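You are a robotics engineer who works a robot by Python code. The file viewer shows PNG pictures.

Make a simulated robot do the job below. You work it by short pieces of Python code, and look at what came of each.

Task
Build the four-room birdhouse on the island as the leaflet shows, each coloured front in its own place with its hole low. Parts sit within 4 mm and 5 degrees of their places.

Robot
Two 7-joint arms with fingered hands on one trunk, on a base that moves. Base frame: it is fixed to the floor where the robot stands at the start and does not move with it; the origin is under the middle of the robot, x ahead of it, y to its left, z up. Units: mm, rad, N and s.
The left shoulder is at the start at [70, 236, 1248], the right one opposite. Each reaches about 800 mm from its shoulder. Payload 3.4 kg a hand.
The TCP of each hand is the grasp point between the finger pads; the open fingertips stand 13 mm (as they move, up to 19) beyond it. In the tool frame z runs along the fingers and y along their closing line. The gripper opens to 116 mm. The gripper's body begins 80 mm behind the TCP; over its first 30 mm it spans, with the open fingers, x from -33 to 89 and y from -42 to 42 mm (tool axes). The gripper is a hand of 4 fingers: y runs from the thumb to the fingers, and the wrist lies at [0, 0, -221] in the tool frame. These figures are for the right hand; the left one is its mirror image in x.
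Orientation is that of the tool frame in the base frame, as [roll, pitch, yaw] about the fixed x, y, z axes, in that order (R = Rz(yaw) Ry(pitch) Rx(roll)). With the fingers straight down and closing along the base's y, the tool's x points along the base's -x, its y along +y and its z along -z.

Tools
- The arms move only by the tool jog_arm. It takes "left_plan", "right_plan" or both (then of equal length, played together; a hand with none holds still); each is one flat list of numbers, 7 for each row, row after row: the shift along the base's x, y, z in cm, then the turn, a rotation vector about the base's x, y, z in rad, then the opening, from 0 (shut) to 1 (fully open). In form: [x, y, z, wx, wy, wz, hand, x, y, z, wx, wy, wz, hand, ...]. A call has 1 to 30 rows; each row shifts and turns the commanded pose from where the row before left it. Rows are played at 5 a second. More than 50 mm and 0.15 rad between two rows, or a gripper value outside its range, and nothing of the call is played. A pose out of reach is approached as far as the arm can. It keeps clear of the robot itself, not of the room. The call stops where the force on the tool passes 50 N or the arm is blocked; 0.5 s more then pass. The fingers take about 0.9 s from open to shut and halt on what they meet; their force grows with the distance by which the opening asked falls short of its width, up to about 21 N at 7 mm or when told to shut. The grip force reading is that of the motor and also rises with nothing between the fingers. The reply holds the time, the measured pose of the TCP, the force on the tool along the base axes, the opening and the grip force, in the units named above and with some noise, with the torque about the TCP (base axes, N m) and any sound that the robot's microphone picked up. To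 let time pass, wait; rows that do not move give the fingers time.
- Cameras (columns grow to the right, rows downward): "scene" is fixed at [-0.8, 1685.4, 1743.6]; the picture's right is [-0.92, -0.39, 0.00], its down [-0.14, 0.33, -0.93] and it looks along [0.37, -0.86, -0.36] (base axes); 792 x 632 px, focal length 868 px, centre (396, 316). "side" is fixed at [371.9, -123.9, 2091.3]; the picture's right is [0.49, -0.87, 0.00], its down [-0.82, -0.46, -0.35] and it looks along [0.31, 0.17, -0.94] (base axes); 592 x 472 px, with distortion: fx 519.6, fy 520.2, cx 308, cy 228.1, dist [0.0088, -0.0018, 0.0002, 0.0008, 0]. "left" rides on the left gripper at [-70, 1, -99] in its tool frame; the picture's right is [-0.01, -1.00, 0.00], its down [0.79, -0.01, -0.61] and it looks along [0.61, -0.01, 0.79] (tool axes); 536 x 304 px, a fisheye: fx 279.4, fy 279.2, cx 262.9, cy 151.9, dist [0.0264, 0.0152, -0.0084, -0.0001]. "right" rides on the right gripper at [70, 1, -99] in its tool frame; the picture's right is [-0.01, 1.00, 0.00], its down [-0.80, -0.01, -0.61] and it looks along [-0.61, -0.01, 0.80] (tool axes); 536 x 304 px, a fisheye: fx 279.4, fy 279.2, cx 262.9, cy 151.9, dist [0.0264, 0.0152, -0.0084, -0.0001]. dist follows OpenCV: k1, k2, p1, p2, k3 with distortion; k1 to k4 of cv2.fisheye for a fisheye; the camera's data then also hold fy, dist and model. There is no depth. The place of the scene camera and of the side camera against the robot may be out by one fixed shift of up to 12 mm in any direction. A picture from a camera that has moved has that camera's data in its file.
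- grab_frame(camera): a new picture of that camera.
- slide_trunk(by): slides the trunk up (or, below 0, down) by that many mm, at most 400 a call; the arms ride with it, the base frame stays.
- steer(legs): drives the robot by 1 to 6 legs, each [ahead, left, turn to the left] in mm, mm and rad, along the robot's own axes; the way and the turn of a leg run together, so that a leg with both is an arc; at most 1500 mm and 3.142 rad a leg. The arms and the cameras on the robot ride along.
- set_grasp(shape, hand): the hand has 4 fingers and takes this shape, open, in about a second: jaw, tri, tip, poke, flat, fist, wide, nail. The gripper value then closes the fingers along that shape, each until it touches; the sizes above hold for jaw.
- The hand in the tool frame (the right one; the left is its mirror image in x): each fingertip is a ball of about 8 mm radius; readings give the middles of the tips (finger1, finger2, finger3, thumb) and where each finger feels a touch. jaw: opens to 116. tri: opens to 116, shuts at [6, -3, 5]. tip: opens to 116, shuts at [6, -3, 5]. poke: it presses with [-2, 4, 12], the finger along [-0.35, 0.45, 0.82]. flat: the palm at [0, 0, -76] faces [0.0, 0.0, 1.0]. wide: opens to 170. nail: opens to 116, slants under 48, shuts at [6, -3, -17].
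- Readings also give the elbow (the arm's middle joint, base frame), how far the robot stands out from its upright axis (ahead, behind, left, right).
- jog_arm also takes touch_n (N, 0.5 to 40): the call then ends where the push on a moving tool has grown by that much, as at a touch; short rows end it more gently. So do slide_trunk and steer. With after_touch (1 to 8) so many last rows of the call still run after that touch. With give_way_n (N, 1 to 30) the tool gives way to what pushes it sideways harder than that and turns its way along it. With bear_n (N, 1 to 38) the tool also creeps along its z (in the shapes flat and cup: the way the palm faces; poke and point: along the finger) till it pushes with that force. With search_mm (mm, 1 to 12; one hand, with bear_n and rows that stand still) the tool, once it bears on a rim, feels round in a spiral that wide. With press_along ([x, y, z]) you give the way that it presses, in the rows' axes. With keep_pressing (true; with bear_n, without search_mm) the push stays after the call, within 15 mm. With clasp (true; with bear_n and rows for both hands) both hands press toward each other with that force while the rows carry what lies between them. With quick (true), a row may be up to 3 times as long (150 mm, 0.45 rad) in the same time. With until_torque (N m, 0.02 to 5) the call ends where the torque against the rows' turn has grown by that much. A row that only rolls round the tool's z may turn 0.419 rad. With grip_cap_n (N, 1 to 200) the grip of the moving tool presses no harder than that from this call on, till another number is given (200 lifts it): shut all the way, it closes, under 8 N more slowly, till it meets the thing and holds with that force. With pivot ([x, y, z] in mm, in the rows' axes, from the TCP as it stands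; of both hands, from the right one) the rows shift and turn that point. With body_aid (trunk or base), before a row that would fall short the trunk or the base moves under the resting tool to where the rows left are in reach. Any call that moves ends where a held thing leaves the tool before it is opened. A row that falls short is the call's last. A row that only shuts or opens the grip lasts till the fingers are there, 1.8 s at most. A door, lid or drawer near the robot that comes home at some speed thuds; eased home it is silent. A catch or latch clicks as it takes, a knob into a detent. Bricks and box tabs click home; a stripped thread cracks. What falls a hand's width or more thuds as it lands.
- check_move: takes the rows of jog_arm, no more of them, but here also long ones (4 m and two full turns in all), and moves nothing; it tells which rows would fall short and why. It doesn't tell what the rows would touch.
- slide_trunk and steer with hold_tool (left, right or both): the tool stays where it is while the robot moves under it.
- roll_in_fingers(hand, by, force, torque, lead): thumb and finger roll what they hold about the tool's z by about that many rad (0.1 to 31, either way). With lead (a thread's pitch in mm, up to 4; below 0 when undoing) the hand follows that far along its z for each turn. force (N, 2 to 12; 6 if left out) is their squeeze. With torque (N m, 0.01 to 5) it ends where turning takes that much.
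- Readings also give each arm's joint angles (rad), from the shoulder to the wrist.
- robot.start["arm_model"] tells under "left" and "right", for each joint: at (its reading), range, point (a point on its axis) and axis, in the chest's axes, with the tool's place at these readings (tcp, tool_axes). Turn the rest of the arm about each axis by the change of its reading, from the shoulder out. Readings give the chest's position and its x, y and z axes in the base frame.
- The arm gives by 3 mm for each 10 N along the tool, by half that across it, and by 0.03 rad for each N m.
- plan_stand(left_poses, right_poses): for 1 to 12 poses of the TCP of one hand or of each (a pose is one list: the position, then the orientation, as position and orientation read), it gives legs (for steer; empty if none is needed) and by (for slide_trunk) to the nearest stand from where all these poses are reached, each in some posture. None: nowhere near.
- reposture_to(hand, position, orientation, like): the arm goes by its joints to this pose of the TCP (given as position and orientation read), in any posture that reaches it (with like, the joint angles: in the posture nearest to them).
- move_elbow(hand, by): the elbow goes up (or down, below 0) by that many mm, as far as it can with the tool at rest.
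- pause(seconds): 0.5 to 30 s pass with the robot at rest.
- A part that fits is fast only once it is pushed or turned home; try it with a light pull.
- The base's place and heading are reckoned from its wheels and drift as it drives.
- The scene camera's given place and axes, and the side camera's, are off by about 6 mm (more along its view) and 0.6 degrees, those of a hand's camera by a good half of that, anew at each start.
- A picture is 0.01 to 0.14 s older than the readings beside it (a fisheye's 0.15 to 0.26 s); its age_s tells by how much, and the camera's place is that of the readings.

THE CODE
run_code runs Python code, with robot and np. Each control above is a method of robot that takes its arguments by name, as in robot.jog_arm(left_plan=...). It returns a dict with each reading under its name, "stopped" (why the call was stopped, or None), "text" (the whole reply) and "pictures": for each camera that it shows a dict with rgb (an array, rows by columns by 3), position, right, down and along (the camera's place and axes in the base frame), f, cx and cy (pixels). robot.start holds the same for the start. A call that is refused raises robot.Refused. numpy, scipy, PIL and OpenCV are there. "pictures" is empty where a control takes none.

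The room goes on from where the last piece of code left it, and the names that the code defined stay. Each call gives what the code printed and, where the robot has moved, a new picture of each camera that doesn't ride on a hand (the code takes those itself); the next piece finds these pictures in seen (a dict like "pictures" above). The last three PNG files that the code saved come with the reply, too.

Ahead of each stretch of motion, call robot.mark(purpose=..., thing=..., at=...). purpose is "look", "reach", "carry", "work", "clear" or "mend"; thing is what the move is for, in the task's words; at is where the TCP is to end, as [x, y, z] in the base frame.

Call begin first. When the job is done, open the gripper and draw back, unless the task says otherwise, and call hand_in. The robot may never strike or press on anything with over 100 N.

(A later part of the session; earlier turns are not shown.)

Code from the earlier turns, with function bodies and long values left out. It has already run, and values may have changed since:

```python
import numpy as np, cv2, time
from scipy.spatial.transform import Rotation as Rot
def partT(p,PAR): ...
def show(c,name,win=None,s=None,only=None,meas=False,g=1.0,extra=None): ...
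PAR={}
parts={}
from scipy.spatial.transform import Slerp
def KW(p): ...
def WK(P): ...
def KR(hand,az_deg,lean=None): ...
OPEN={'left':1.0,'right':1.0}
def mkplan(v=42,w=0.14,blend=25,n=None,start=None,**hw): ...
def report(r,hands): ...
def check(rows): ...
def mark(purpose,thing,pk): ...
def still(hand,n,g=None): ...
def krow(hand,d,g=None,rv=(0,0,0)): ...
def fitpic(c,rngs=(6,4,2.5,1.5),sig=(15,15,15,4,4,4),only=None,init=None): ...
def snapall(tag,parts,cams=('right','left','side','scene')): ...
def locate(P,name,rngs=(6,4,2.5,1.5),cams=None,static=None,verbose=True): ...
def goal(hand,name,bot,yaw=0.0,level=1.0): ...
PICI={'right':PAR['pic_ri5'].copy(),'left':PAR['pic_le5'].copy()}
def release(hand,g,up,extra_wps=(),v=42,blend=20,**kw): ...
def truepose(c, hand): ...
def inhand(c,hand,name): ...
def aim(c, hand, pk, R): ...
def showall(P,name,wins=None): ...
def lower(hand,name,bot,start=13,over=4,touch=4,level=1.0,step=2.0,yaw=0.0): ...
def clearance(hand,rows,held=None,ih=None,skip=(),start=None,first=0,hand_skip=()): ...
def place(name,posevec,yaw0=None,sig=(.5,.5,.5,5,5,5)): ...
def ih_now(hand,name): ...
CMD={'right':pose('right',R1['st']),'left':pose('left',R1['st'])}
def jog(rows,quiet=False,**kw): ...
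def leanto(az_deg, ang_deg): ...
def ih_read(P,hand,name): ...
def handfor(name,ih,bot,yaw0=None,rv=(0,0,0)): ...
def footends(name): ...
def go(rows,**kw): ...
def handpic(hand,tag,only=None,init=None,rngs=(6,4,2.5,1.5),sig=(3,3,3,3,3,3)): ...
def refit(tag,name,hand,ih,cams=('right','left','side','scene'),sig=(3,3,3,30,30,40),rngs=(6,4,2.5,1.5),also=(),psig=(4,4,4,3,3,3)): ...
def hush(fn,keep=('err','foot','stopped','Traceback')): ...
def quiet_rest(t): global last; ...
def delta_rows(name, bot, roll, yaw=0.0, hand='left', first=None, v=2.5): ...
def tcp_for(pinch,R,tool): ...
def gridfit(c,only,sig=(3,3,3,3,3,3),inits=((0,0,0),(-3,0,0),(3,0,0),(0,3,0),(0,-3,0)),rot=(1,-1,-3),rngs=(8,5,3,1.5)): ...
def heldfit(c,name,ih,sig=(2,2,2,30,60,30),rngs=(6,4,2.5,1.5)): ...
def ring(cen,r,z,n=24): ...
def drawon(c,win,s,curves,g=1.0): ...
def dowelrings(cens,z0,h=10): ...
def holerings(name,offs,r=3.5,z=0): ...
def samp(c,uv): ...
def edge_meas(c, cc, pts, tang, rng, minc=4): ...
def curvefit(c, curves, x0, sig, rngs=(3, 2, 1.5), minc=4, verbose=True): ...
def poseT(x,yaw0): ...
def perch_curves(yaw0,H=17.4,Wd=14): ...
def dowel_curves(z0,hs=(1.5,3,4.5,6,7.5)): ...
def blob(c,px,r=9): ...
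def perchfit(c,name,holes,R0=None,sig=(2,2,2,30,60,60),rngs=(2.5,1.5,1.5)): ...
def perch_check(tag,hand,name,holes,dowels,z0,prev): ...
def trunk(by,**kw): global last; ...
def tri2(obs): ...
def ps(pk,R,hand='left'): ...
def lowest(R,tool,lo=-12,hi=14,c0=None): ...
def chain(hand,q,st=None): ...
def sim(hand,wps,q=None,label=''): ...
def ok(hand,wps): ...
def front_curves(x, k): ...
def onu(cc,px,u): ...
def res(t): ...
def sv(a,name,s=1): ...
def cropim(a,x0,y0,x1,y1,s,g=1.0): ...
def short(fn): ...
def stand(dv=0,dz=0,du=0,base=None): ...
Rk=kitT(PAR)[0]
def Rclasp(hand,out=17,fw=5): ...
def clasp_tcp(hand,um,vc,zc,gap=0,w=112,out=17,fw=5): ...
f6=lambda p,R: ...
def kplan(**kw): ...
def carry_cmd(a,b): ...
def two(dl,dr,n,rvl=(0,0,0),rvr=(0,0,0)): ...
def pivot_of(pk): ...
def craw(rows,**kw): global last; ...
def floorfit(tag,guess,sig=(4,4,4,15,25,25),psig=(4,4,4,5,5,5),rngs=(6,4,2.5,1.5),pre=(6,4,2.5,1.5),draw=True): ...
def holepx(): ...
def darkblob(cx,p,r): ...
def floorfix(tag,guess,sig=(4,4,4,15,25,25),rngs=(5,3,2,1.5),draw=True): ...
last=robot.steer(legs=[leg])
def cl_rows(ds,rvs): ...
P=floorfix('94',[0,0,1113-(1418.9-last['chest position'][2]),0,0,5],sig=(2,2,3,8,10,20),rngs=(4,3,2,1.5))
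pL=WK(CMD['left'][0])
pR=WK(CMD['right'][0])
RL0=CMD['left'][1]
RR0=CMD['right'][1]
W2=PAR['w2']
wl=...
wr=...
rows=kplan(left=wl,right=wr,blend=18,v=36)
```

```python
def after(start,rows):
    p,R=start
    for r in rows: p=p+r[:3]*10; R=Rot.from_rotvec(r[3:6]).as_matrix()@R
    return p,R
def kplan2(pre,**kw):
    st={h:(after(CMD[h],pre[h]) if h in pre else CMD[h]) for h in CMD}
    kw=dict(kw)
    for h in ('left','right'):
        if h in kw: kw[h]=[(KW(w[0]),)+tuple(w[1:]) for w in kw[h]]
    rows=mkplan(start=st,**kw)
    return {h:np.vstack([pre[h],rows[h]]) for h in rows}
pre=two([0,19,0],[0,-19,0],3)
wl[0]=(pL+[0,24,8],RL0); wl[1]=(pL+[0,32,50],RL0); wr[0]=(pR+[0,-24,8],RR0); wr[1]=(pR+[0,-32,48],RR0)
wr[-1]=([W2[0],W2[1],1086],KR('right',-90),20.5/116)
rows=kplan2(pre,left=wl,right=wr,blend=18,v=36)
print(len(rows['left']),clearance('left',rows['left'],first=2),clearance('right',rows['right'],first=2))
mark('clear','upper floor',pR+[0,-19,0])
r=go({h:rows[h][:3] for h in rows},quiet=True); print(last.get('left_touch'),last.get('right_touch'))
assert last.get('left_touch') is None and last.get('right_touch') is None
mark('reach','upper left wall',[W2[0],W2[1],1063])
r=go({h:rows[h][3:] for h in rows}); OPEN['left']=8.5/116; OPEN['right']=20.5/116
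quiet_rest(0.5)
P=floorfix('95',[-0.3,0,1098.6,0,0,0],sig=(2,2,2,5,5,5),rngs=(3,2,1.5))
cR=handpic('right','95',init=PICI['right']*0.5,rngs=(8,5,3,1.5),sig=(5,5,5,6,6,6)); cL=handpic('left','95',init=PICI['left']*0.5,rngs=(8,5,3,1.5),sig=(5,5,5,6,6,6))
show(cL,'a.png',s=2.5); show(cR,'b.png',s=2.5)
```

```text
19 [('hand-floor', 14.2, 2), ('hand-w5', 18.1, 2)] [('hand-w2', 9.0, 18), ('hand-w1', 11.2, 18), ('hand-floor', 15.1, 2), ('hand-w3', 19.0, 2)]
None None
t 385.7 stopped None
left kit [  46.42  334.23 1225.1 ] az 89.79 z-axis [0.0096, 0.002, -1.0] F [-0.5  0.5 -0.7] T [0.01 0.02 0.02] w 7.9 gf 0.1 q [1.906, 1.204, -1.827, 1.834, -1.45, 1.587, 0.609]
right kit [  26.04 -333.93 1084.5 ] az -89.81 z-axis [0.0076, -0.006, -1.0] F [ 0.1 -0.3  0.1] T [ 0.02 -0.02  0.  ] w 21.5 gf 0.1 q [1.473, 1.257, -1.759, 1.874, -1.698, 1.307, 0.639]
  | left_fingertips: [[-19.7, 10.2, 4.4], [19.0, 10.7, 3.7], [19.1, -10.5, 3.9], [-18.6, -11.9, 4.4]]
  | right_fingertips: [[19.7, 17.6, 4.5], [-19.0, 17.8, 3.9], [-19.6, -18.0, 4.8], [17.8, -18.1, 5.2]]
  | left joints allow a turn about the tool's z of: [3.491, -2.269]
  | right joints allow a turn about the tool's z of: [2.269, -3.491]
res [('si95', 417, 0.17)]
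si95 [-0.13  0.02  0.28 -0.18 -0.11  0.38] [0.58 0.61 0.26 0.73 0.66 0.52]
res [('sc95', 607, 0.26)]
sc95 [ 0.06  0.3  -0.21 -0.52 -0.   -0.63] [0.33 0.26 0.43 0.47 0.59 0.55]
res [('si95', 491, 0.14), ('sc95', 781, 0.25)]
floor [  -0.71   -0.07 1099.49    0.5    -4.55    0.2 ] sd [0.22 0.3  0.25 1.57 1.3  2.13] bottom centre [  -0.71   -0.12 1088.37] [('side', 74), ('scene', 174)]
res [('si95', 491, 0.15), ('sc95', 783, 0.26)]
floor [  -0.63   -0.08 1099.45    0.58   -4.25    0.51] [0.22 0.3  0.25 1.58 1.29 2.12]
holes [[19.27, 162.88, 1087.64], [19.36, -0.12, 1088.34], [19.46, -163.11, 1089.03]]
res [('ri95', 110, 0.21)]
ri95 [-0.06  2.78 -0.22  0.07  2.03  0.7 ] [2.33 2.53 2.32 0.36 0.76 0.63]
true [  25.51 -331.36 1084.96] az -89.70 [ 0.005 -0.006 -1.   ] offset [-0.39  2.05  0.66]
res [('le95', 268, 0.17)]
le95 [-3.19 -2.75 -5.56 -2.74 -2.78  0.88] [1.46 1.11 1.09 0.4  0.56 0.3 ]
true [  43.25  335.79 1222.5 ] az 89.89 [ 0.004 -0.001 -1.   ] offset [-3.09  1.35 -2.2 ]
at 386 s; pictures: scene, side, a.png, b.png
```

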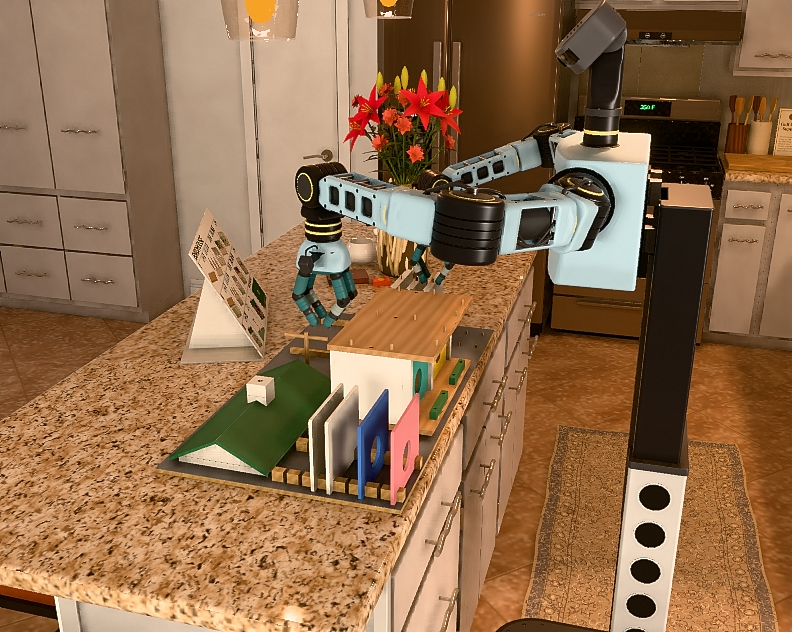

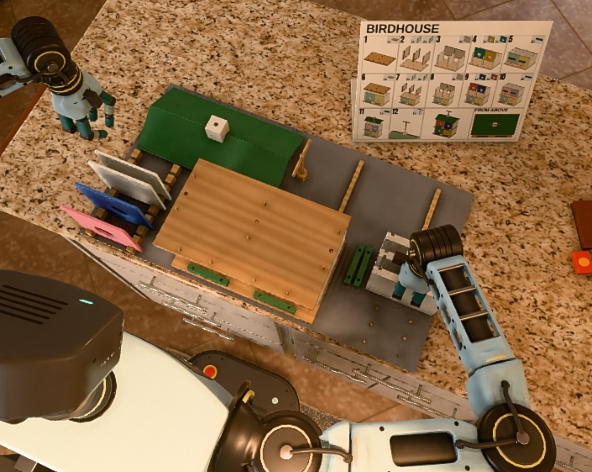

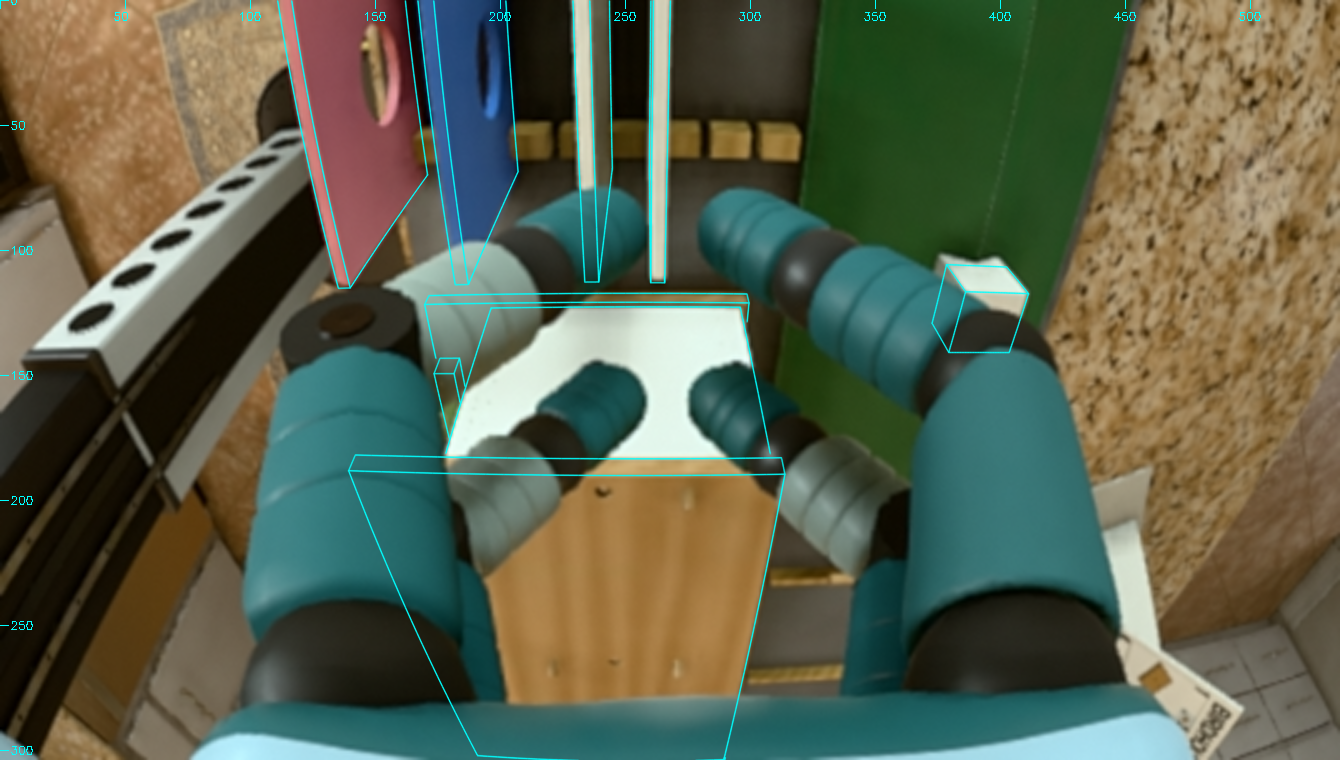

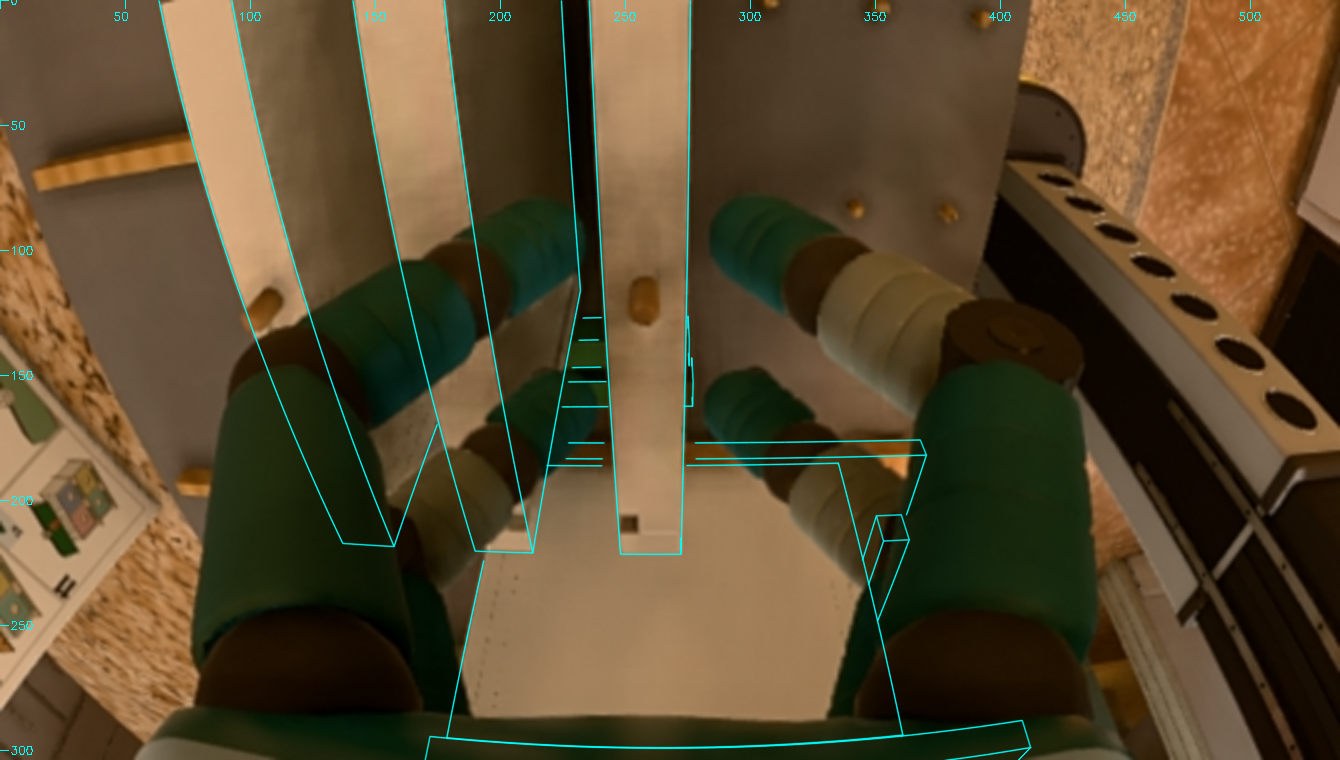

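```python
place('floor',PAR[parts['floor']['pose']].copy())
PICI['right']=PAR['pic_ri95'].copy(); PICI['left']=PAR['pic_le95'].copy()
def grip_wall(c,name,dv=0):
    W=PAR[parts[name]['pose']]
    p,R=truepose(c,'right'); d=np.array([W[0],W[1]+dv,1063])-WK(p)
    rv=Rot.from_matrix(KR('right',-90)@R.T).as_rotvec()@Rk
    print('d',d.round(2),'rv',rv.round(4))
    rows=np.array([krow('right',[d[0]*.6,d[1]*.6,-4],rv=rv*.6),krow('right',[d[0]*.4,d[1]*.4,-5],rv=rv*.4)]+[krow('right',[0,0,(d[2]+9)/3])]*3)
    print(clearance('right',rows,start=(p,R)))
    r=go({'right':rows},touch_n=5,quiet=True)
    assert r['stopped'] is None, r['stopped']
    OPEN['right']=0
    r=jog({'right':still('right',3)})
grip_wall(cR,'w2',dv=0.5)
quiet_rest(0.5)
c=handpic('right','96',init=PICI['right'],rngs=(6,4,2.5,1.5),sig=(4,4,4,4,4,4)); show(c,'b.png',s=2.5)
ih=inhand(c,'right','w2'); print(ih[0].round(3),ih[1].round(2))
```

```text
d [  1.7   -2.98 -21.96] rv [ 0.006  0.005 -0.005]
[('hand-w1', -0.9, 4), ('hand-w2', 2.2, 4)]
t 388.9 stopped None
right kit [  27.85 -336.56 1061.2 ] az -89.81 z-axis [0.0056, 0.003, -1.0] F [-0.3  0.2  0. ] T [ 0.01  0.02 -0.01] w 13.5 gf 20.6 q [1.428, 1.237, -1.772, 1.831, -1.709, 1.251, 0.62]
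  | right_fingertips: [[19.2, 14.2, 3.6], [-19.4, 13.8, 3.6], [-18.9, -11.8, 4.2], [17.9, -11.9, 2.4]]
  | right_touch: [[19.4, 9.4, 4.0], [-18.5, 8.6, 3.4], [-19.2, -7.1, 3.6], [17.8, -6.7, 2.8]]
  | right joints allow a turn about the tool's z of: [2.269, -3.491]
res [('ri96', 133, 0.27)]
ri96 [ 0.25  2.22 -2.55 -0.5   1.    1.  ] [1.97 1.13 1.31 0.14 0.64 0.48]
true [  28.21 -335.19 1061.1 ] az -89.62 [ 0.005  0.003 -1.   ] offset [ 0.26  1.38 -0.2 ]
[[-1.    -0.006 -0.003]
 [-0.006  1.    -0.005]
 [ 0.003 -0.005 -1.   ]] [-0.37  0.96 -6.27]
at 389 s; pictures: scene, side, b.png
```

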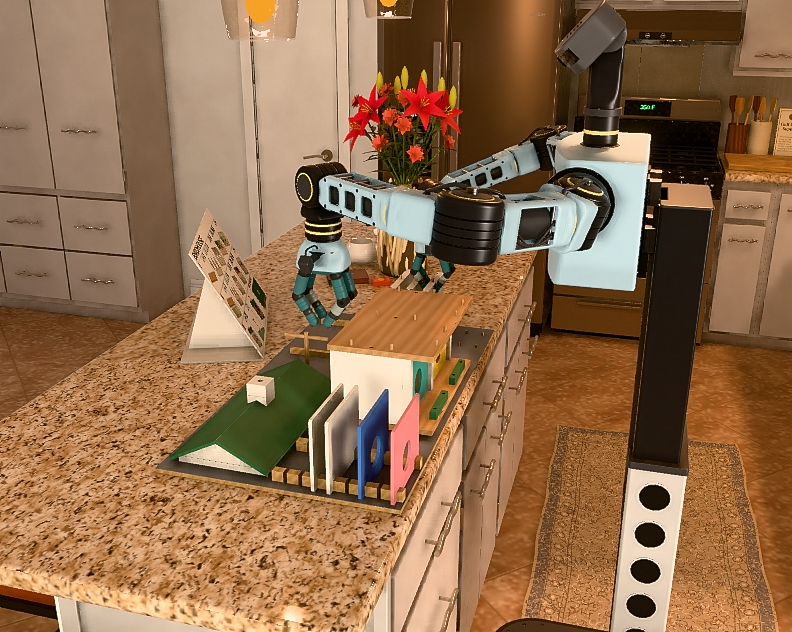

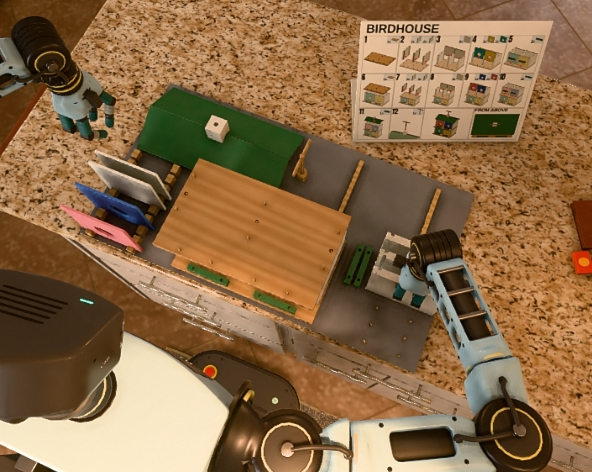

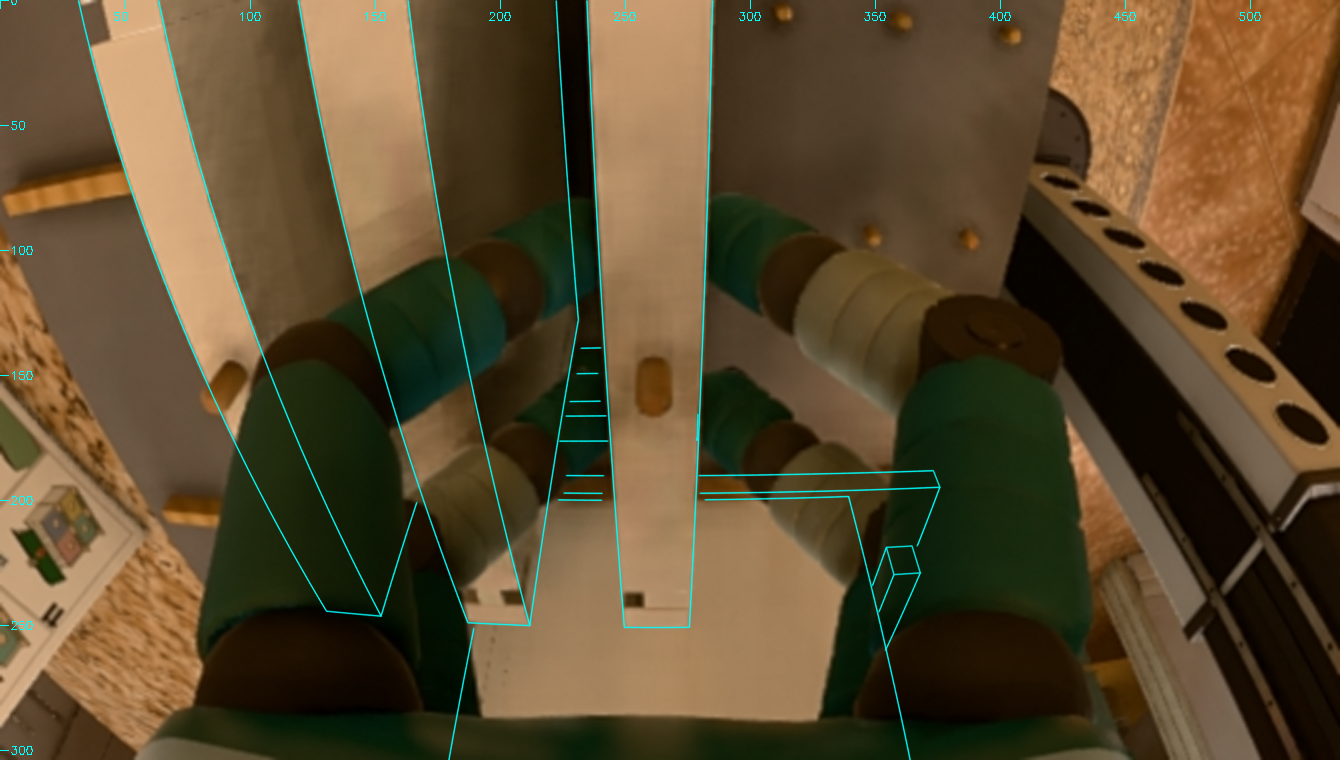

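```python
ZF=1099.2
def floortop(u,v):
    R,t=partT(parts['floor'],PAR); return WK(t+R@[u,v,0])
def wall_rows(name,ih,v,yaw0,off=(0,0,0),hover=17):
    bot=floortop(20,v)+[0,0,hover]
    pg,Rg=handfor(name,ih,bot,yaw0); pg=WK(pg)-np.array(off)
    p0=WK(CMD['right'][0]); R0=CMD['right'][1]
    sl=Slerp([0,1],Rot.from_matrix([R0,Rg]))
    zt=pg[2]+11
    wps=[(p0+[0,0,25],R0),([p0[0],p0[1],1232],R0),([p0[0]*.75+pg[0]*.25,p0[1]+55,zt],sl(0.3).as_matrix()),([pg[0],pg[1]-30,zt],Rg),(pg,Rg)]
    rows=kplan(right=wps,blend=[5,25,30,15],v=40)
    pre=np.array([krow('right',[0,0,4]),krow('right',[0,0,9])])
    rows=kplan2({'right':pre},right=wps[1:],blend=[25,30,15],v=40)
    print(len(rows['right']),check(rows)[:120],clearance('right',rows['right'],held=name,ih=ih,first=2,start=CMD['right']))
    sim('right',wps)
    return rows,pg
rows,pg=wall_rows('w2',ih,163,0.0,off=(0,1.4,0))
```

```text
22 every row is in reach
right fingertips at the last pose, as now bent (base frame): [[621.0, 311.0, 1244.0], [658.0, 316. [('held-c4', 16.5, 2), ('hand-w1', 16.7, 2), ('held-floor', 16.9, 21), ('held-w1', 22.3, 2)]
 [29.0, -338.0, 1089.0] q [1.48, 1.25, -1.74, 1.84, -1.66, 1.33, 0.61] err 0.0 elbow [-228.0, -483.0, 1387.0] wrist [30.0, -339.0, 1310.0]
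 [29.0, -338.0, 1232.0] q [1.72, 1.28, -1.58, 1.88, -1.48, 1.68, 0.61] err 0.0 elbow [-235.0, -486.0, 1418.0] wrist [30.0, -339.0, 1453.0]
 [26.0, -283.0, 1260.0] q [1.77, 1.17, -1.55, 1.92, -1.42, 1.73, 1.25] err 0.0 elbow [-207.0, -472.0, 1429.0] wrist [27.0, -284.0, 1482.0]
 [19.0, 131.0, 1260.0] q [1.81, -0.18, -1.59, 1.14, -1.34, 1.61, 2.89] err 0.0 elbow [-82.0, -156.0, 1464.0] wrist [18.0, 132.0, 1482.0]
 [19.0, 161.0, 1249.0] q [1.79, -0.31, -1.61, 0.98, -1.35, 1.6, 2.85] err 0.0 elbow [-93.0, -122.0, 1455.0] wrist [18.0, 162.0, 1471.0]
at 389 s; pictures: scene, side
```

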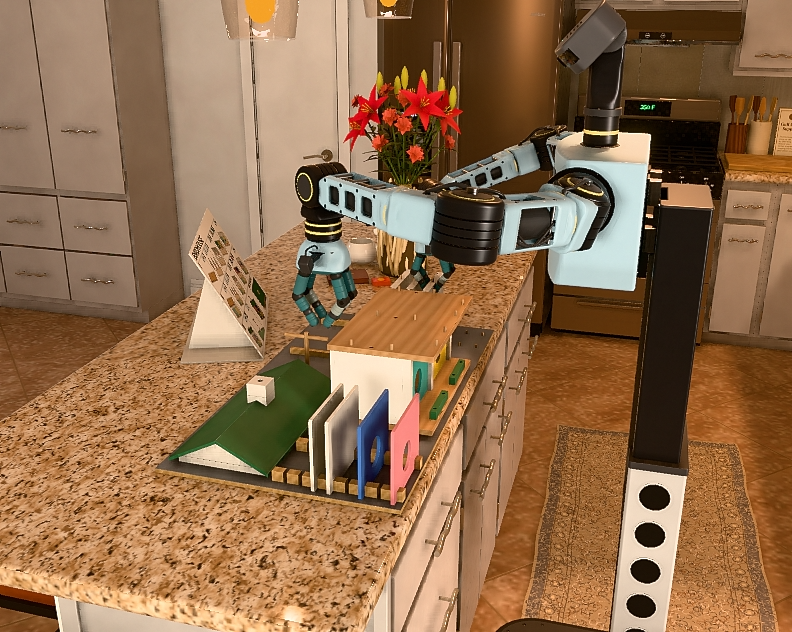

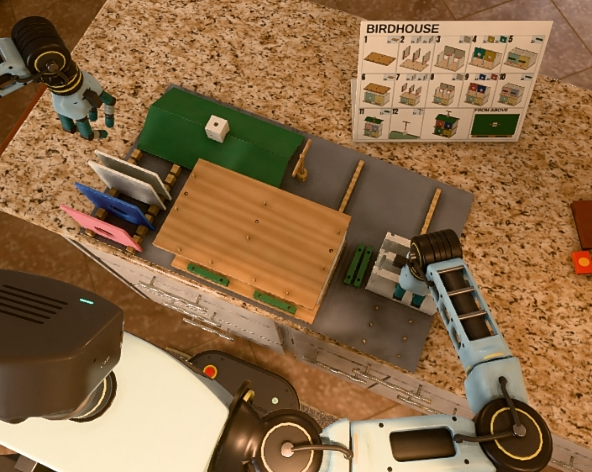

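```python
mark('carry','upper left wall',pg-[0,0,17])
r=go(rows); quiet_rest(0.5)
parts['w2']['yaw0']=0.0
P=refit('97','w2','right',ih,psig=(5,5,5,5,5,5))
showall(P,'a.png')
```

```text
t 394.4 stopped None
right kit [  17.59  160.9  1247.8 ] az -179.36 z-axis [0.0032, -0.0186, -0.9998] F [ 0.1 -0.9 -0.8] T [-0.01  0.03  0.05] w 13.1 gf 20.9 q [1.792, -0.311, -1.62, 0.984, -1.339, 1.606, 2.854]
  | right_fingertips: [[19.2, 14.2, 3.6], [-18.9, 12.7, 4.4], [-18.9, -11.8, 4.2], [17.9, -11.9, 2.4]]
  | right_touch: [[19.3, 9.8, 3.7], [-19.1, 9.3, 4.8], [-19.1, -6.6, 3.4], [18.2, -6.8, 2.5]]
  | right joints allow a turn about the tool's z of: [0.175, -5.76]
res [('ri97', 276, 0.25)]
ri97 [ 0.42 -1.29 -2.45  2.48 -2.56 -4.05] [2.32 1.15 0.72 0.54 0.63 0.44]
res [('le97', 233, 0.17)]
le97 [ 0.49 -0.28 -0.94 -2.89 -1.09  0.22] [1.91 1.26 1.84 0.5  0.7  0.38]
guess [  13.67  165.8  1256.34    7.89  -14.73    1.06]
res [('ri97', 337, 0.24), ('le97', 266, 0.2), ('si97', 49, 0.38), ('sc97', 75, 0.12)]
w2 [  17.18  164.74 1253.82    8.06  -16.86    3.29] sd [0.19 0.17 0.13 1.01 2.15 1.8 ] bottom centre [  16.72  162.38 1113.84] [('right', 61), ('left', 33), ('side', 49), ('scene', 75)]
foot [[96.72, 163.02, 1113.57], [-63.27, 161.73, 1114.12]]
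Traceback (most recent call last):
  File "code217", line 5, in <module>
    showall(P,'a.png')
    ~~~~~~~^^^^^^^^^^^
  File "code37", line 25, in showall
    cc=corr_cam(c,PAR); m=proj(cc,partP(c['parts'][name],PAR,[0,0,-0.5]))[0]; ims.append(show(c,None,(int(m[0]-60),int(m[1]-60),int(m[0]+60),int(m[1]+60)),6,only=[name,'base']))
                                        ~~~~~~~~~~^^^^^^
KeyError: 'a.png'
at 395 s; pictures: scene, side, a.png, b.png
```

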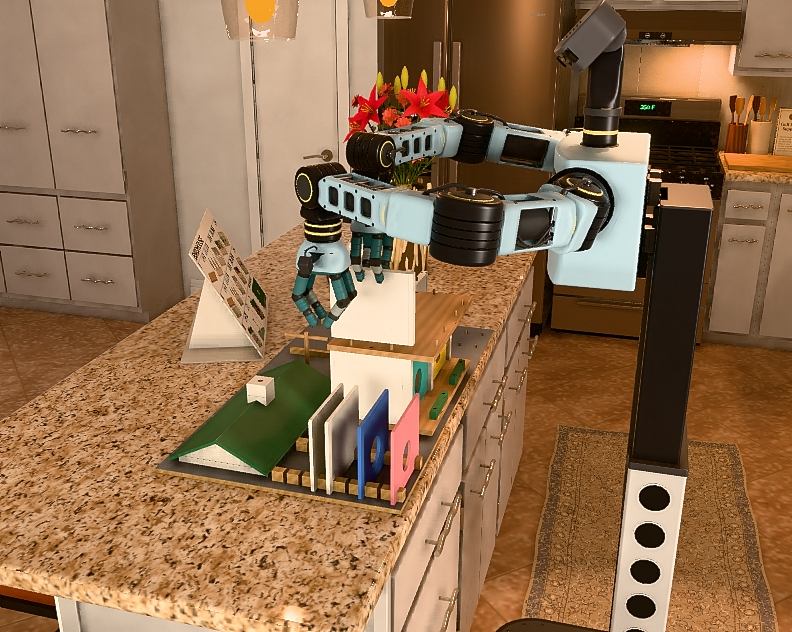

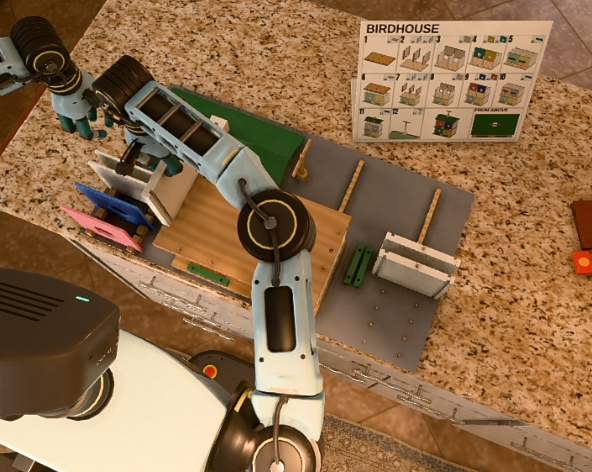

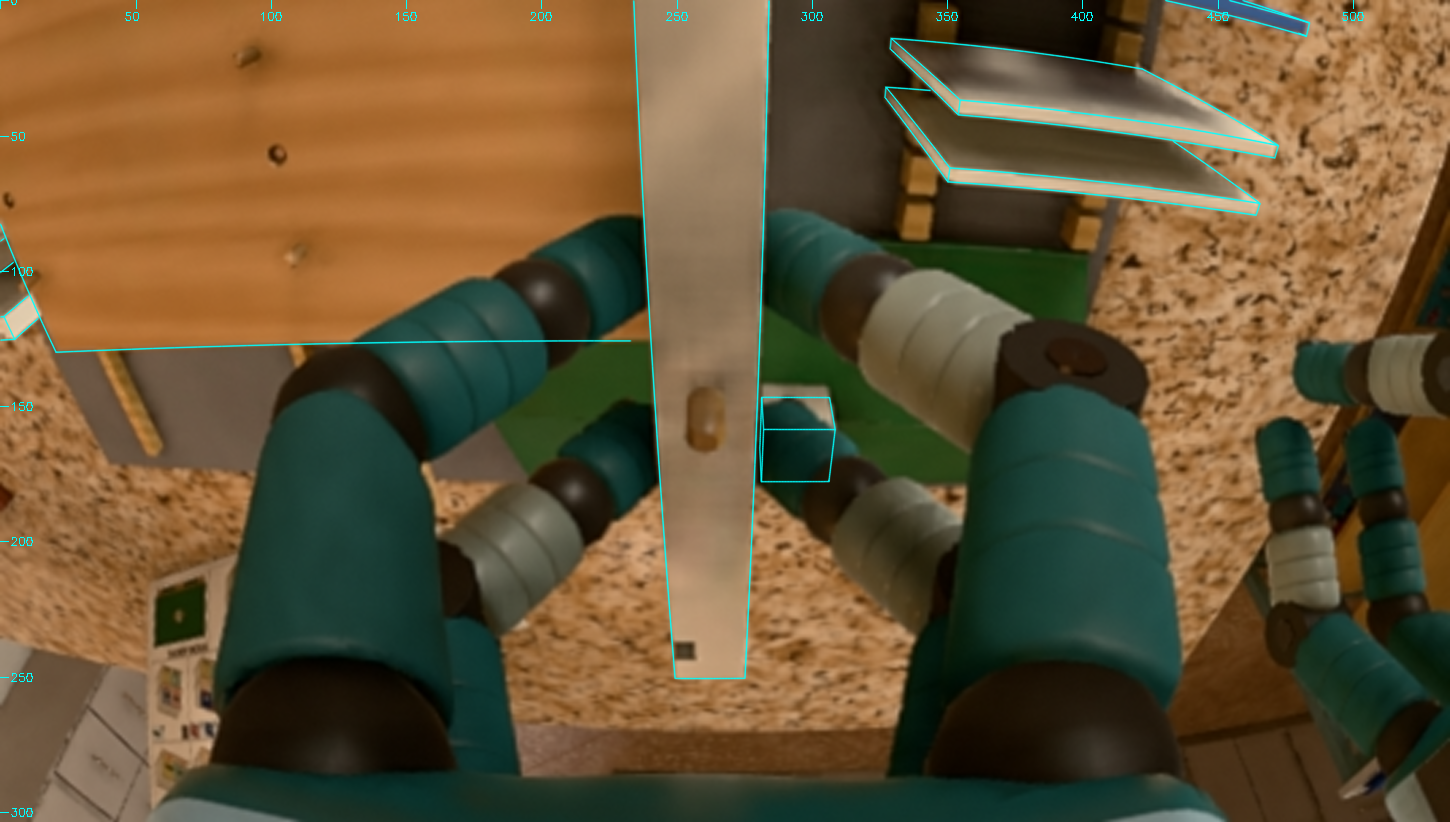

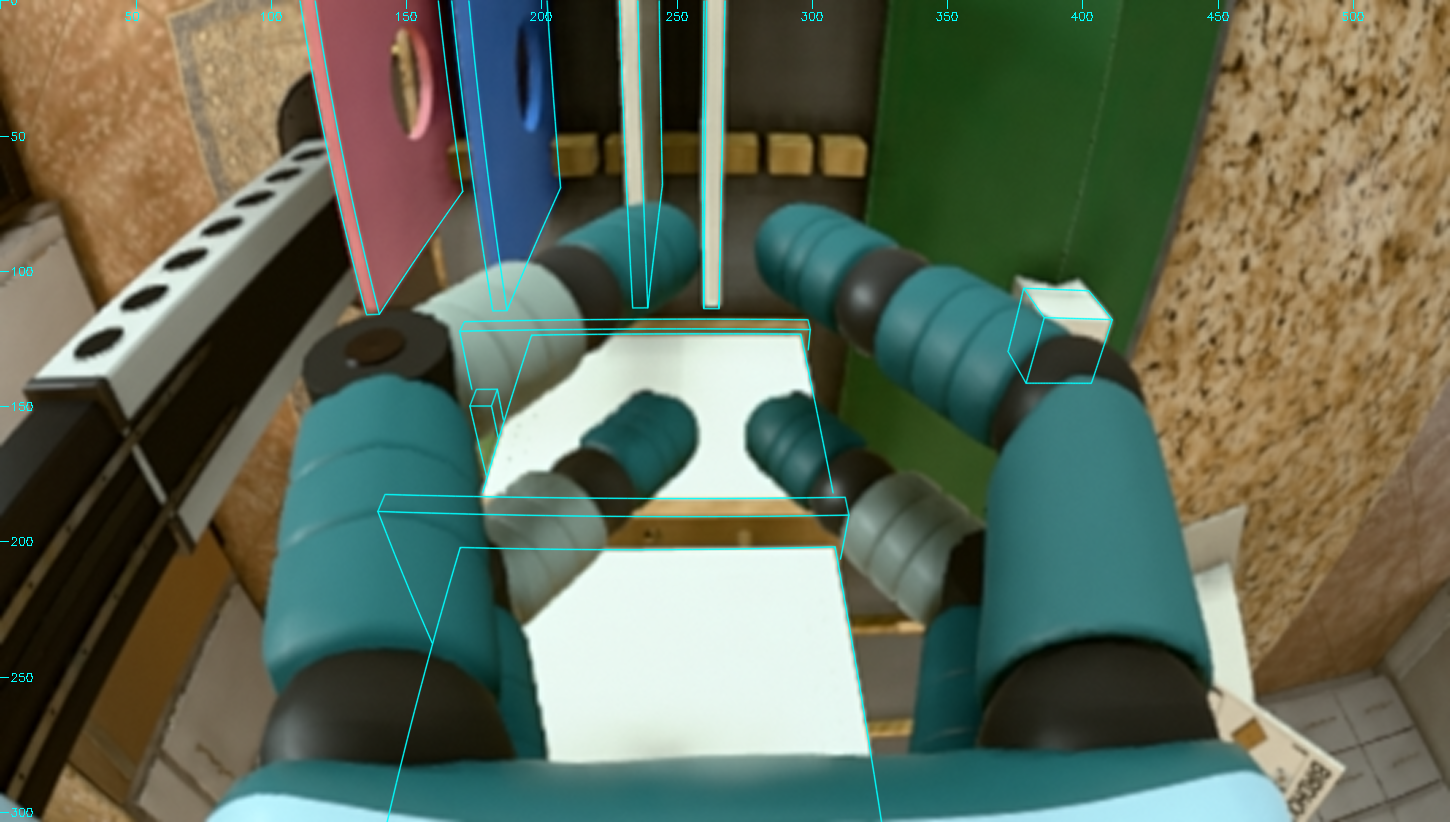

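```python
bot=floortop(20,163); print(bot)
h=lower('right','w2',bot,start=13.5,level=0.7,yaw=0.0006)
```

```text
[  19.275  162.929 1098.744]
t 397.8 stopped stopped in row 11 (right hand): the force on the tool changed by as much as was asked; the commanded pose now lies on the row's line, as far along as the tool got
right kit [  21.03  161.1  1234.  ] az -179.82 z-axis [0.001, -0.0106, -0.9999] F [-0.4  0.2  0.6] T [ 0.04 -0.06 -0.04] w 13.1 gf 20.8 q [1.765, -0.307, -1.639, 0.986, -1.353, 1.576, 2.855]
  | right_fingertips: [[19.2, 14.2, 3.6], [-18.9, 12.7, 4.4], [-18.9, -11.8, 4.2], [18.1, -12.8, 3.9]]
  | right_touch: [[18.8, 9.2, 4.9], [-18.8, 7.6, 4.2], [-19.1, -8.9, 4.5], [18.3, -7.1, 4.1]]
  | right joints allow a turn about the tool's z of: [0.175, -5.76]
  | stopped in row 11 (right hand): the force on the tool changed by as much as was asked; the commanded pose now lies on the row's line, as far along as the tool got
foot above seat 0.6 hand vs aim [ 0.94 -0.23]
at 398 s; pictures: scene, side
```

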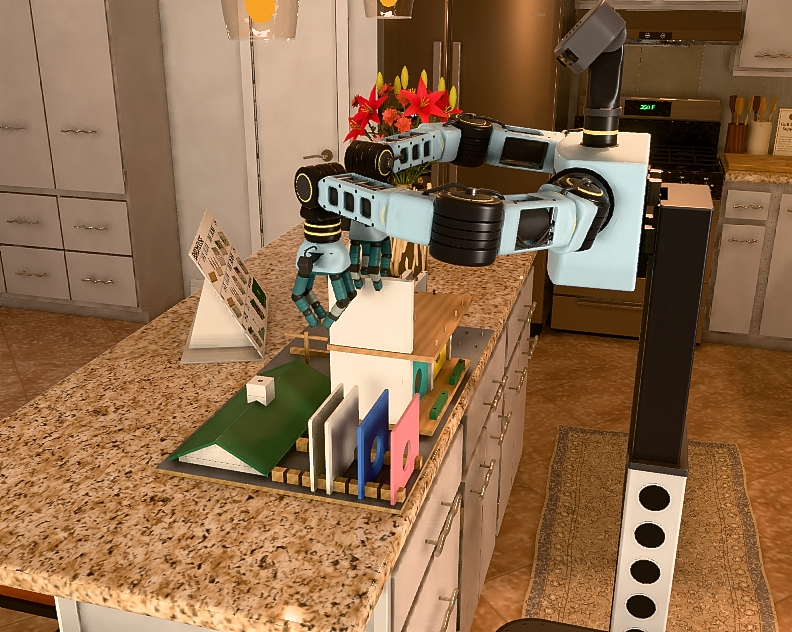

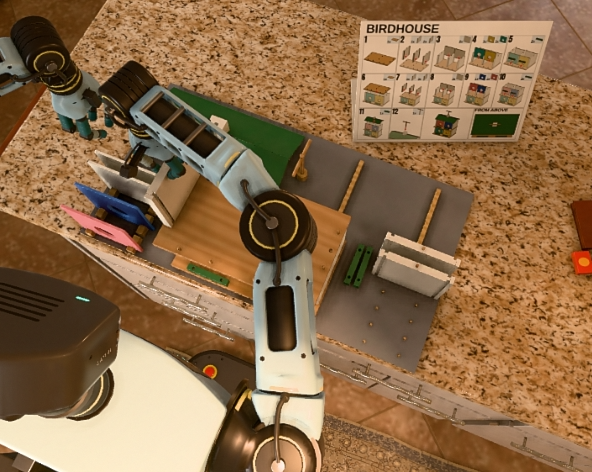

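```python
def seated(tag,name,nom,hand='right'):
    place(name,nom,sig=(1.5,2,1.5,10,20,10))
    P=snapall(tag,parts)
    for cam in ('left','right'):
        try: fitpic(P[cam],rngs=(4,2.5,1.5),sig=(5,5,5,5,5,5),only=[n for n in parts if n!=name],init=PICI.get(cam))
        except Exception as e: print(cam,e)
    a=locate(P,name,rngs=(3,2,1.5)); return P,a
hush(lambda: None)
P,a=seated('98','w2',np.r_[bot+[0,0,140],0,0,0])
assert abs(a[2]-bot[2]-140)<1.5
def letgo(hand,g,n=3,tries=5):
    OPEN[hand]=g/116
    jog({hand:still(hand,n)},quiet=True)
    for i in range(tries):
        if last.get(hand+'_touch') is None: break
        quiet_rest(0.5)
    print('released',last.get(hand+'_touch'),last[hand+'_gripper_width'],last[hand+'_fingertips'])
    assert last.get(hand+'_touch') is None
def to_wall(name,thing,off=(0.3,-1.5),ztop=1285):
    W=PAR[parts[name]['pose']]; p0=WK(CMD['right'][0]); R0=CMD['right'][1]; Rg=KR('right',-90)
    sl=Slerp([0,1],Rot.from_matrix([R0,Rg]))
    tgt=np.array([W[0]+off[0],W[1]+off[1],1087])
    wps=[([p0[0],p0[1],ztop],R0),([p0[0]*.3+tgt[0]*.7,min(p0[1]-60,-235),ztop-15 if p0[1]<-100 else 1215],sl(0.75).as_matrix(),22/116),(tgt+[0,0,45],Rg,20.5/116),(tgt,Rg)]
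    if p0[1]>-100: wps.insert(1,([p0[0],p0[1]-70,ztop+3],sl(0.12).as_matrix()))
    rows=kplan(right=wps,blend=15,v=42)
    print(len(rows['right']),clearance('right',rows['right'],first=1,start=CMD['right']))
    mark('reach',thing,[W[0],W[1],1063])
    return rows
mark('clear','upper left wall',WK(CMD['right'][0])+[0,0,50])
letgo('right',30)
rows=to_wall('w1','upper middle wall')
r=go(rows); OPEN['right']=20.5/116; quiet_rest(0.5)
cR=handpic('right','99',init=PAR['pic_ri95'],rngs=(8,5,3,1.5),sig=(5,5,5,6,6,6)); show(cR,'b.png',s=2.5)
```

```text
res [('le98', 237, 0.21)]
le98 [-3.88 -2.39 -6.21 -2.08 -2.25  0.17] [1.65 1.01 1.11 0.38 0.63 0.29]
res [('ri98', 269, 0.17)]
ri98 [ 0.27 -1.39 -0.7   1.43 -3.28 -2.45] [2.29 1.19 0.77 0.53 0.6  0.42]
res [('ri98', 326, 0.19), ('le98', 258, 0.19), ('si98', 47, 0.25), ('sc98', 76, 0.29)]
w2 [  20.11  164.48 1238.9    -1.28   -8.13    1.85] sd [0.17 0.18 0.13 1.11 2.12 1.74] bottom centre [  19.86  163.34 1098.91] [('right', 57), ('left', 21), ('side', 47), ('scene', 76)]
released None 31.3 [[18.9, 23.2, 4.4], [-19.5, 23.1, 4.3], [-18.5, -22.2, 5.9], [18.3, -22.9, 4.1]]
17 [('hand-w1', 9.6, 16), ('hand-w0', 11.7, 16), ('hand-w2', 13.4, 1)]
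t 404.6 stopped None
right kit [  64.88 -334.15 1084.6 ] az -89.75 z-axis [0.0136, -0.0069, -0.9999] F [-0.7 -0.   0.2] T [-0.01 -0.02 -0.03] w 20.7 gf 0.0 q [1.454, 1.138, -1.728, 1.696, -1.67, 1.307, 0.574]
  | right_fingertips: [[18.4, 17.3, 4.9], [-19.2, 17.5, 4.1], [-19.0, -17.8, 4.9], [17.5, -19.3, 5.2]]
  | right joints allow a turn about the tool's z of: [2.443, -3.491]
res [('ri99', 159, 0.26)]
ri99 [ 4.58  3.21  1.16 -0.08  2.22 -0.25] [1.89 0.9  1.24 0.15 0.54 0.46]
true [  64.58 -332.78 1085.72] az -89.70 [ 0.01  -0.011 -1.   ] offset [-0.32  1.17  1.22]
at 405 s; pictures: scene, side, b.png
```

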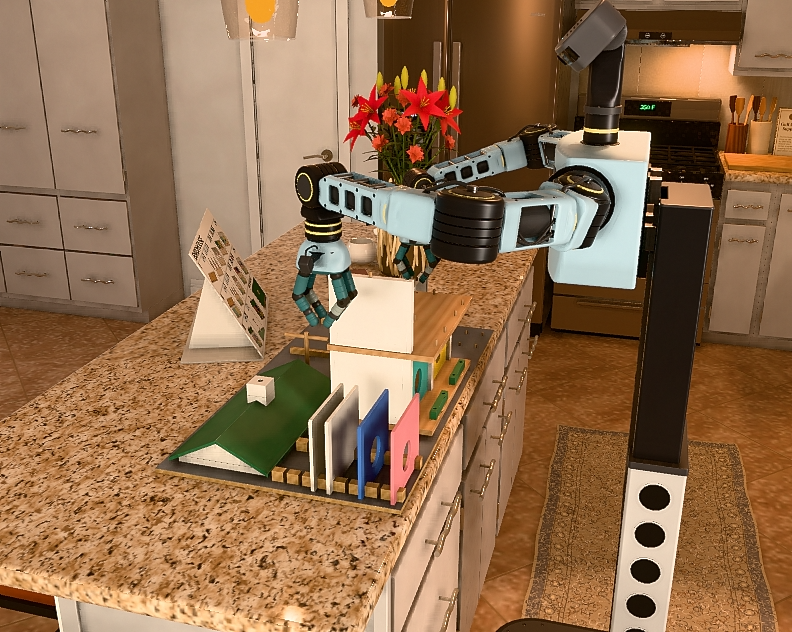

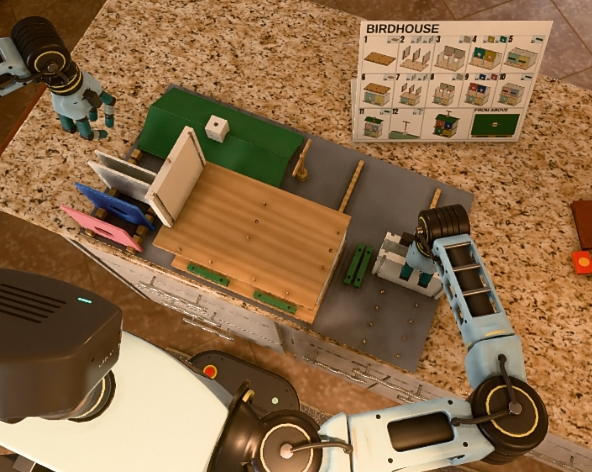

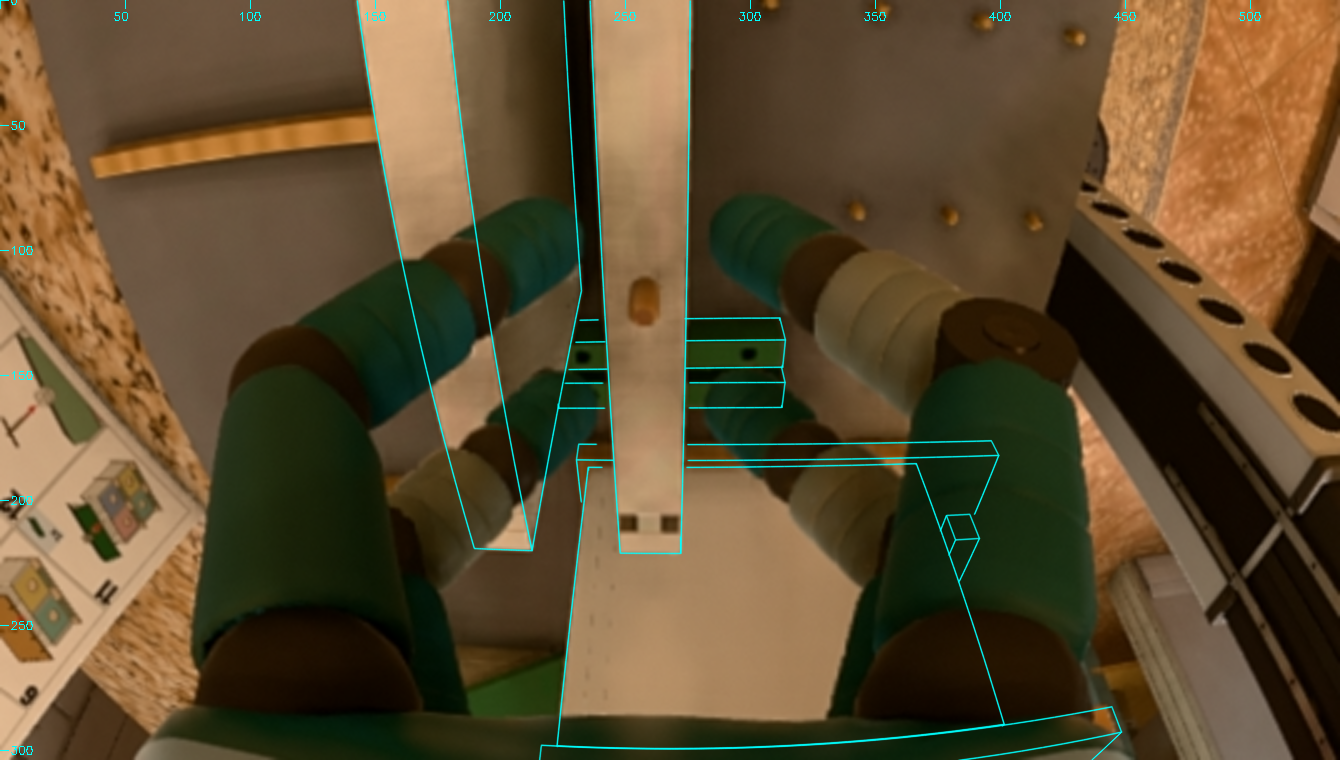

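```python
place('w2',[19.7,163,1238.9,0,-4,1],sig=(1,1.5,0.5,6,12,4))
grip_wall(cR,'w1',dv=0.3)
quiet_rest(0.5)
c=handpic('right','100',init=PAR['pic_ri99'],rngs=(6,4,2.5,1.5),sig=(4,4,4,4,4,4))
ih=inhand(c,'right','w1'); print(ih[0].round(3),ih[1].round(2))
assert 19<last['right_grip_force'] and abs(ih[1][1])<2.5 and abs(ih[1][0])<3
rows,pg=wall_rows('w1',ih,0,0.0,off=(-2,1.4,-1))
mark('carry','upper middle wall',pg-[0,0,17])
r=go(rows); quiet_rest(0.5)
parts['w1']['yaw0']=0.0; PICI['right']=PAR['pic_ri97'].copy(); PICI['left']=PAR['pic_le98'].copy()
P=refit('101','w1','right',ih,psig=(5,5,5,5,5,5),also=['w2'])
showall(P,'w1')
```

```text
d [  2.54  -1.59 -22.72] rv [ 0.011  0.01  -0.005]
[('hand-w0', -1.0, 4), ('hand-w1', 2.2, 4)]
t 408.0 stopped None
right kit [  68.89 -336.93 1061.7 ] az -90.15 z-axis [-0.0016, 0.006, -1.0] F [-0.3  0.4  0.2] T [0.01 0.03 0.01] w 12.0 gf 21.1 q [1.408, 1.103, -1.735, 1.63, -1.662, 1.264, 0.553]
  | right_fingertips: [[18.5, 12.7, 4.3], [-19.0, 13.5, 3.5], [-19.6, -11.9, 4.4], [18.1, -11.5, 4.2]]
  | right_touch: [[19.2, 8.9, 3.3], [-19.0, 8.8, 5.0], [-19.3, -6.6, 3.9], [17.9, -6.9, 4.7]]
  | right joints allow a turn about the tool's z of: [2.443, -3.491]
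res [('ri100', 120, 0.33)]
ri100 [ 0.99 -6.57 -4.47  2.67  1.48 -0.57] [2.19 0.89 1.16 0.13 0.66 0.45]
true [  67.15 -336.19 1063.  ] az -90.18 [ 0.006  0.005 -1.   ] offset [-1.83  0.75  1.3 ]
[[-1.     0.004 -0.005]
 [ 0.004  1.    -0.006]
 [ 0.005 -0.006 -1.   ]] [-1.54  0.01 -4.38]
20 every row is in reach
right fingertips at the last pose, as now bent (base frame): [[641.0, 150.0, 1248.0], [679.0, 154. [('held-c4', 15.1, 2), ('hand-w0', 15.7, 2), ('held-floor', 17.9, 19), ('held-w0', 21.2, 2)]
 [70.0, -338.0, 1089.0] q [1.45, 1.12, -1.71, 1.64, -1.63, 1.33, 0.54] err 0.0 elbow [-195.0, -467.0, 1385.0] wrist [72.0, -340.0, 1311.0]
 [70.0, -338.0, 1232.0] q [1.7, 1.15, -1.58, 1.69, -1.49, 1.67, 0.55] err 0.0 elbow [-202.0, -471.0, 1423.0] wrist [72.0, -340.0, 1453.0]
 [57.0, -283.0, 1264.0] q [1.76, 1.08, -1.55, 1.78, -1.44, 1.72, 1.19] err 0.0 elbow [-186.0, -460.0, 1435.0] wrist [58.0, -285.0, 1485.0]
 [20.0, -31.0, 1264.0] q [1.8, 0.42, -1.58, 1.73, -1.36, 1.62, 2.9] err 0.0 elbow [-83.0, -317.0, 1465.0] wrist [19.0, -30.0, 1485.0]
 [20.0, -1.0, 1253.0] q [1.78, 0.32, -1.6, 1.66, -1.37, 1.6, 2.92] err 0.0 elbow [-75.0, -290.0, 1462.0] wrist [19.0, -0.0, 1474.0]
t 413.1 stopped None
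right kit [  20.56    1.28 1253.7 ] az -179.99 z-axis [-0.001, -0.0196, -0.9998] F [ 0.5 -0.5 -1.7] T [-0.05 -0.02 -0.01] w 12.3 gf 21.1 q [1.812, 0.297, -1.614, 1.642, -1.344, 1.6, 2.915]
  | right_fingertips: [[18.5, 12.7, 4.3], [-19.0, 13.5, 3.5], [-19.6, -11.9, 4.4], [18.1, -11.5, 4.2]]
  | right_touch: [[18.4, 8.9, 3.8], [-18.9, 8.9, 3.9], [-19.2, -6.9, 4.2], [17.9, -7.1, 4.3]]
  | right joints allow a turn about the tool's z of: [0.698, -5.934]
res [('ri101', 245, 0.18)]
ri101 [ 1.65  4.26 -0.54  0.04 -1.38 -1.98] [1.67 0.98 0.59 0.41 0.44 0.22]
res [('le101', 259, 0.19)]
le101 [-1.82 -0.72 -1.96 -2.54 -1.56 -0.36] [1.52 0.87 0.83 0.29 0.56 0.31]
guess [  20.36    4.59 1258.29    7.48  -10.18    7.61]
res [('ri101', 298, 0.22), ('le101', 259, 0.19), ('si101', 59, 0.21), ('sc101', 16, 0.49)]
w1 [  18.63    4.89 1258.1     4.35  -19.74   12.  ] sd [0.23 0.16 0.16 1.09 2.27 2.29] bottom centre [  16.95    2.12 1118.13] [('right', 53), ('left', 0), ('side', 59), ('scene', 16)]
res [('ri101', 299, 0.21), ('le101', 259, 0.19), ('si101', 155, 0.17), ('sc101', 109, 0.24)]
w2 [  19.67  163.19 1238.69    0.8    -1.49    1.68] [0.18 0.17 0.13 2.2  1.59 1.63]
w1 [  18.59    4.99 1257.98    5.01  -20.38   12.07] [0.23 0.16 0.16 1.13 2.27 2.32]
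foot [[96.9, 2.53, 1117.04], [-63.09, 1.75, 1118.99]]
at 414 s; pictures: scene, side, a.png, b.png, c.png
```

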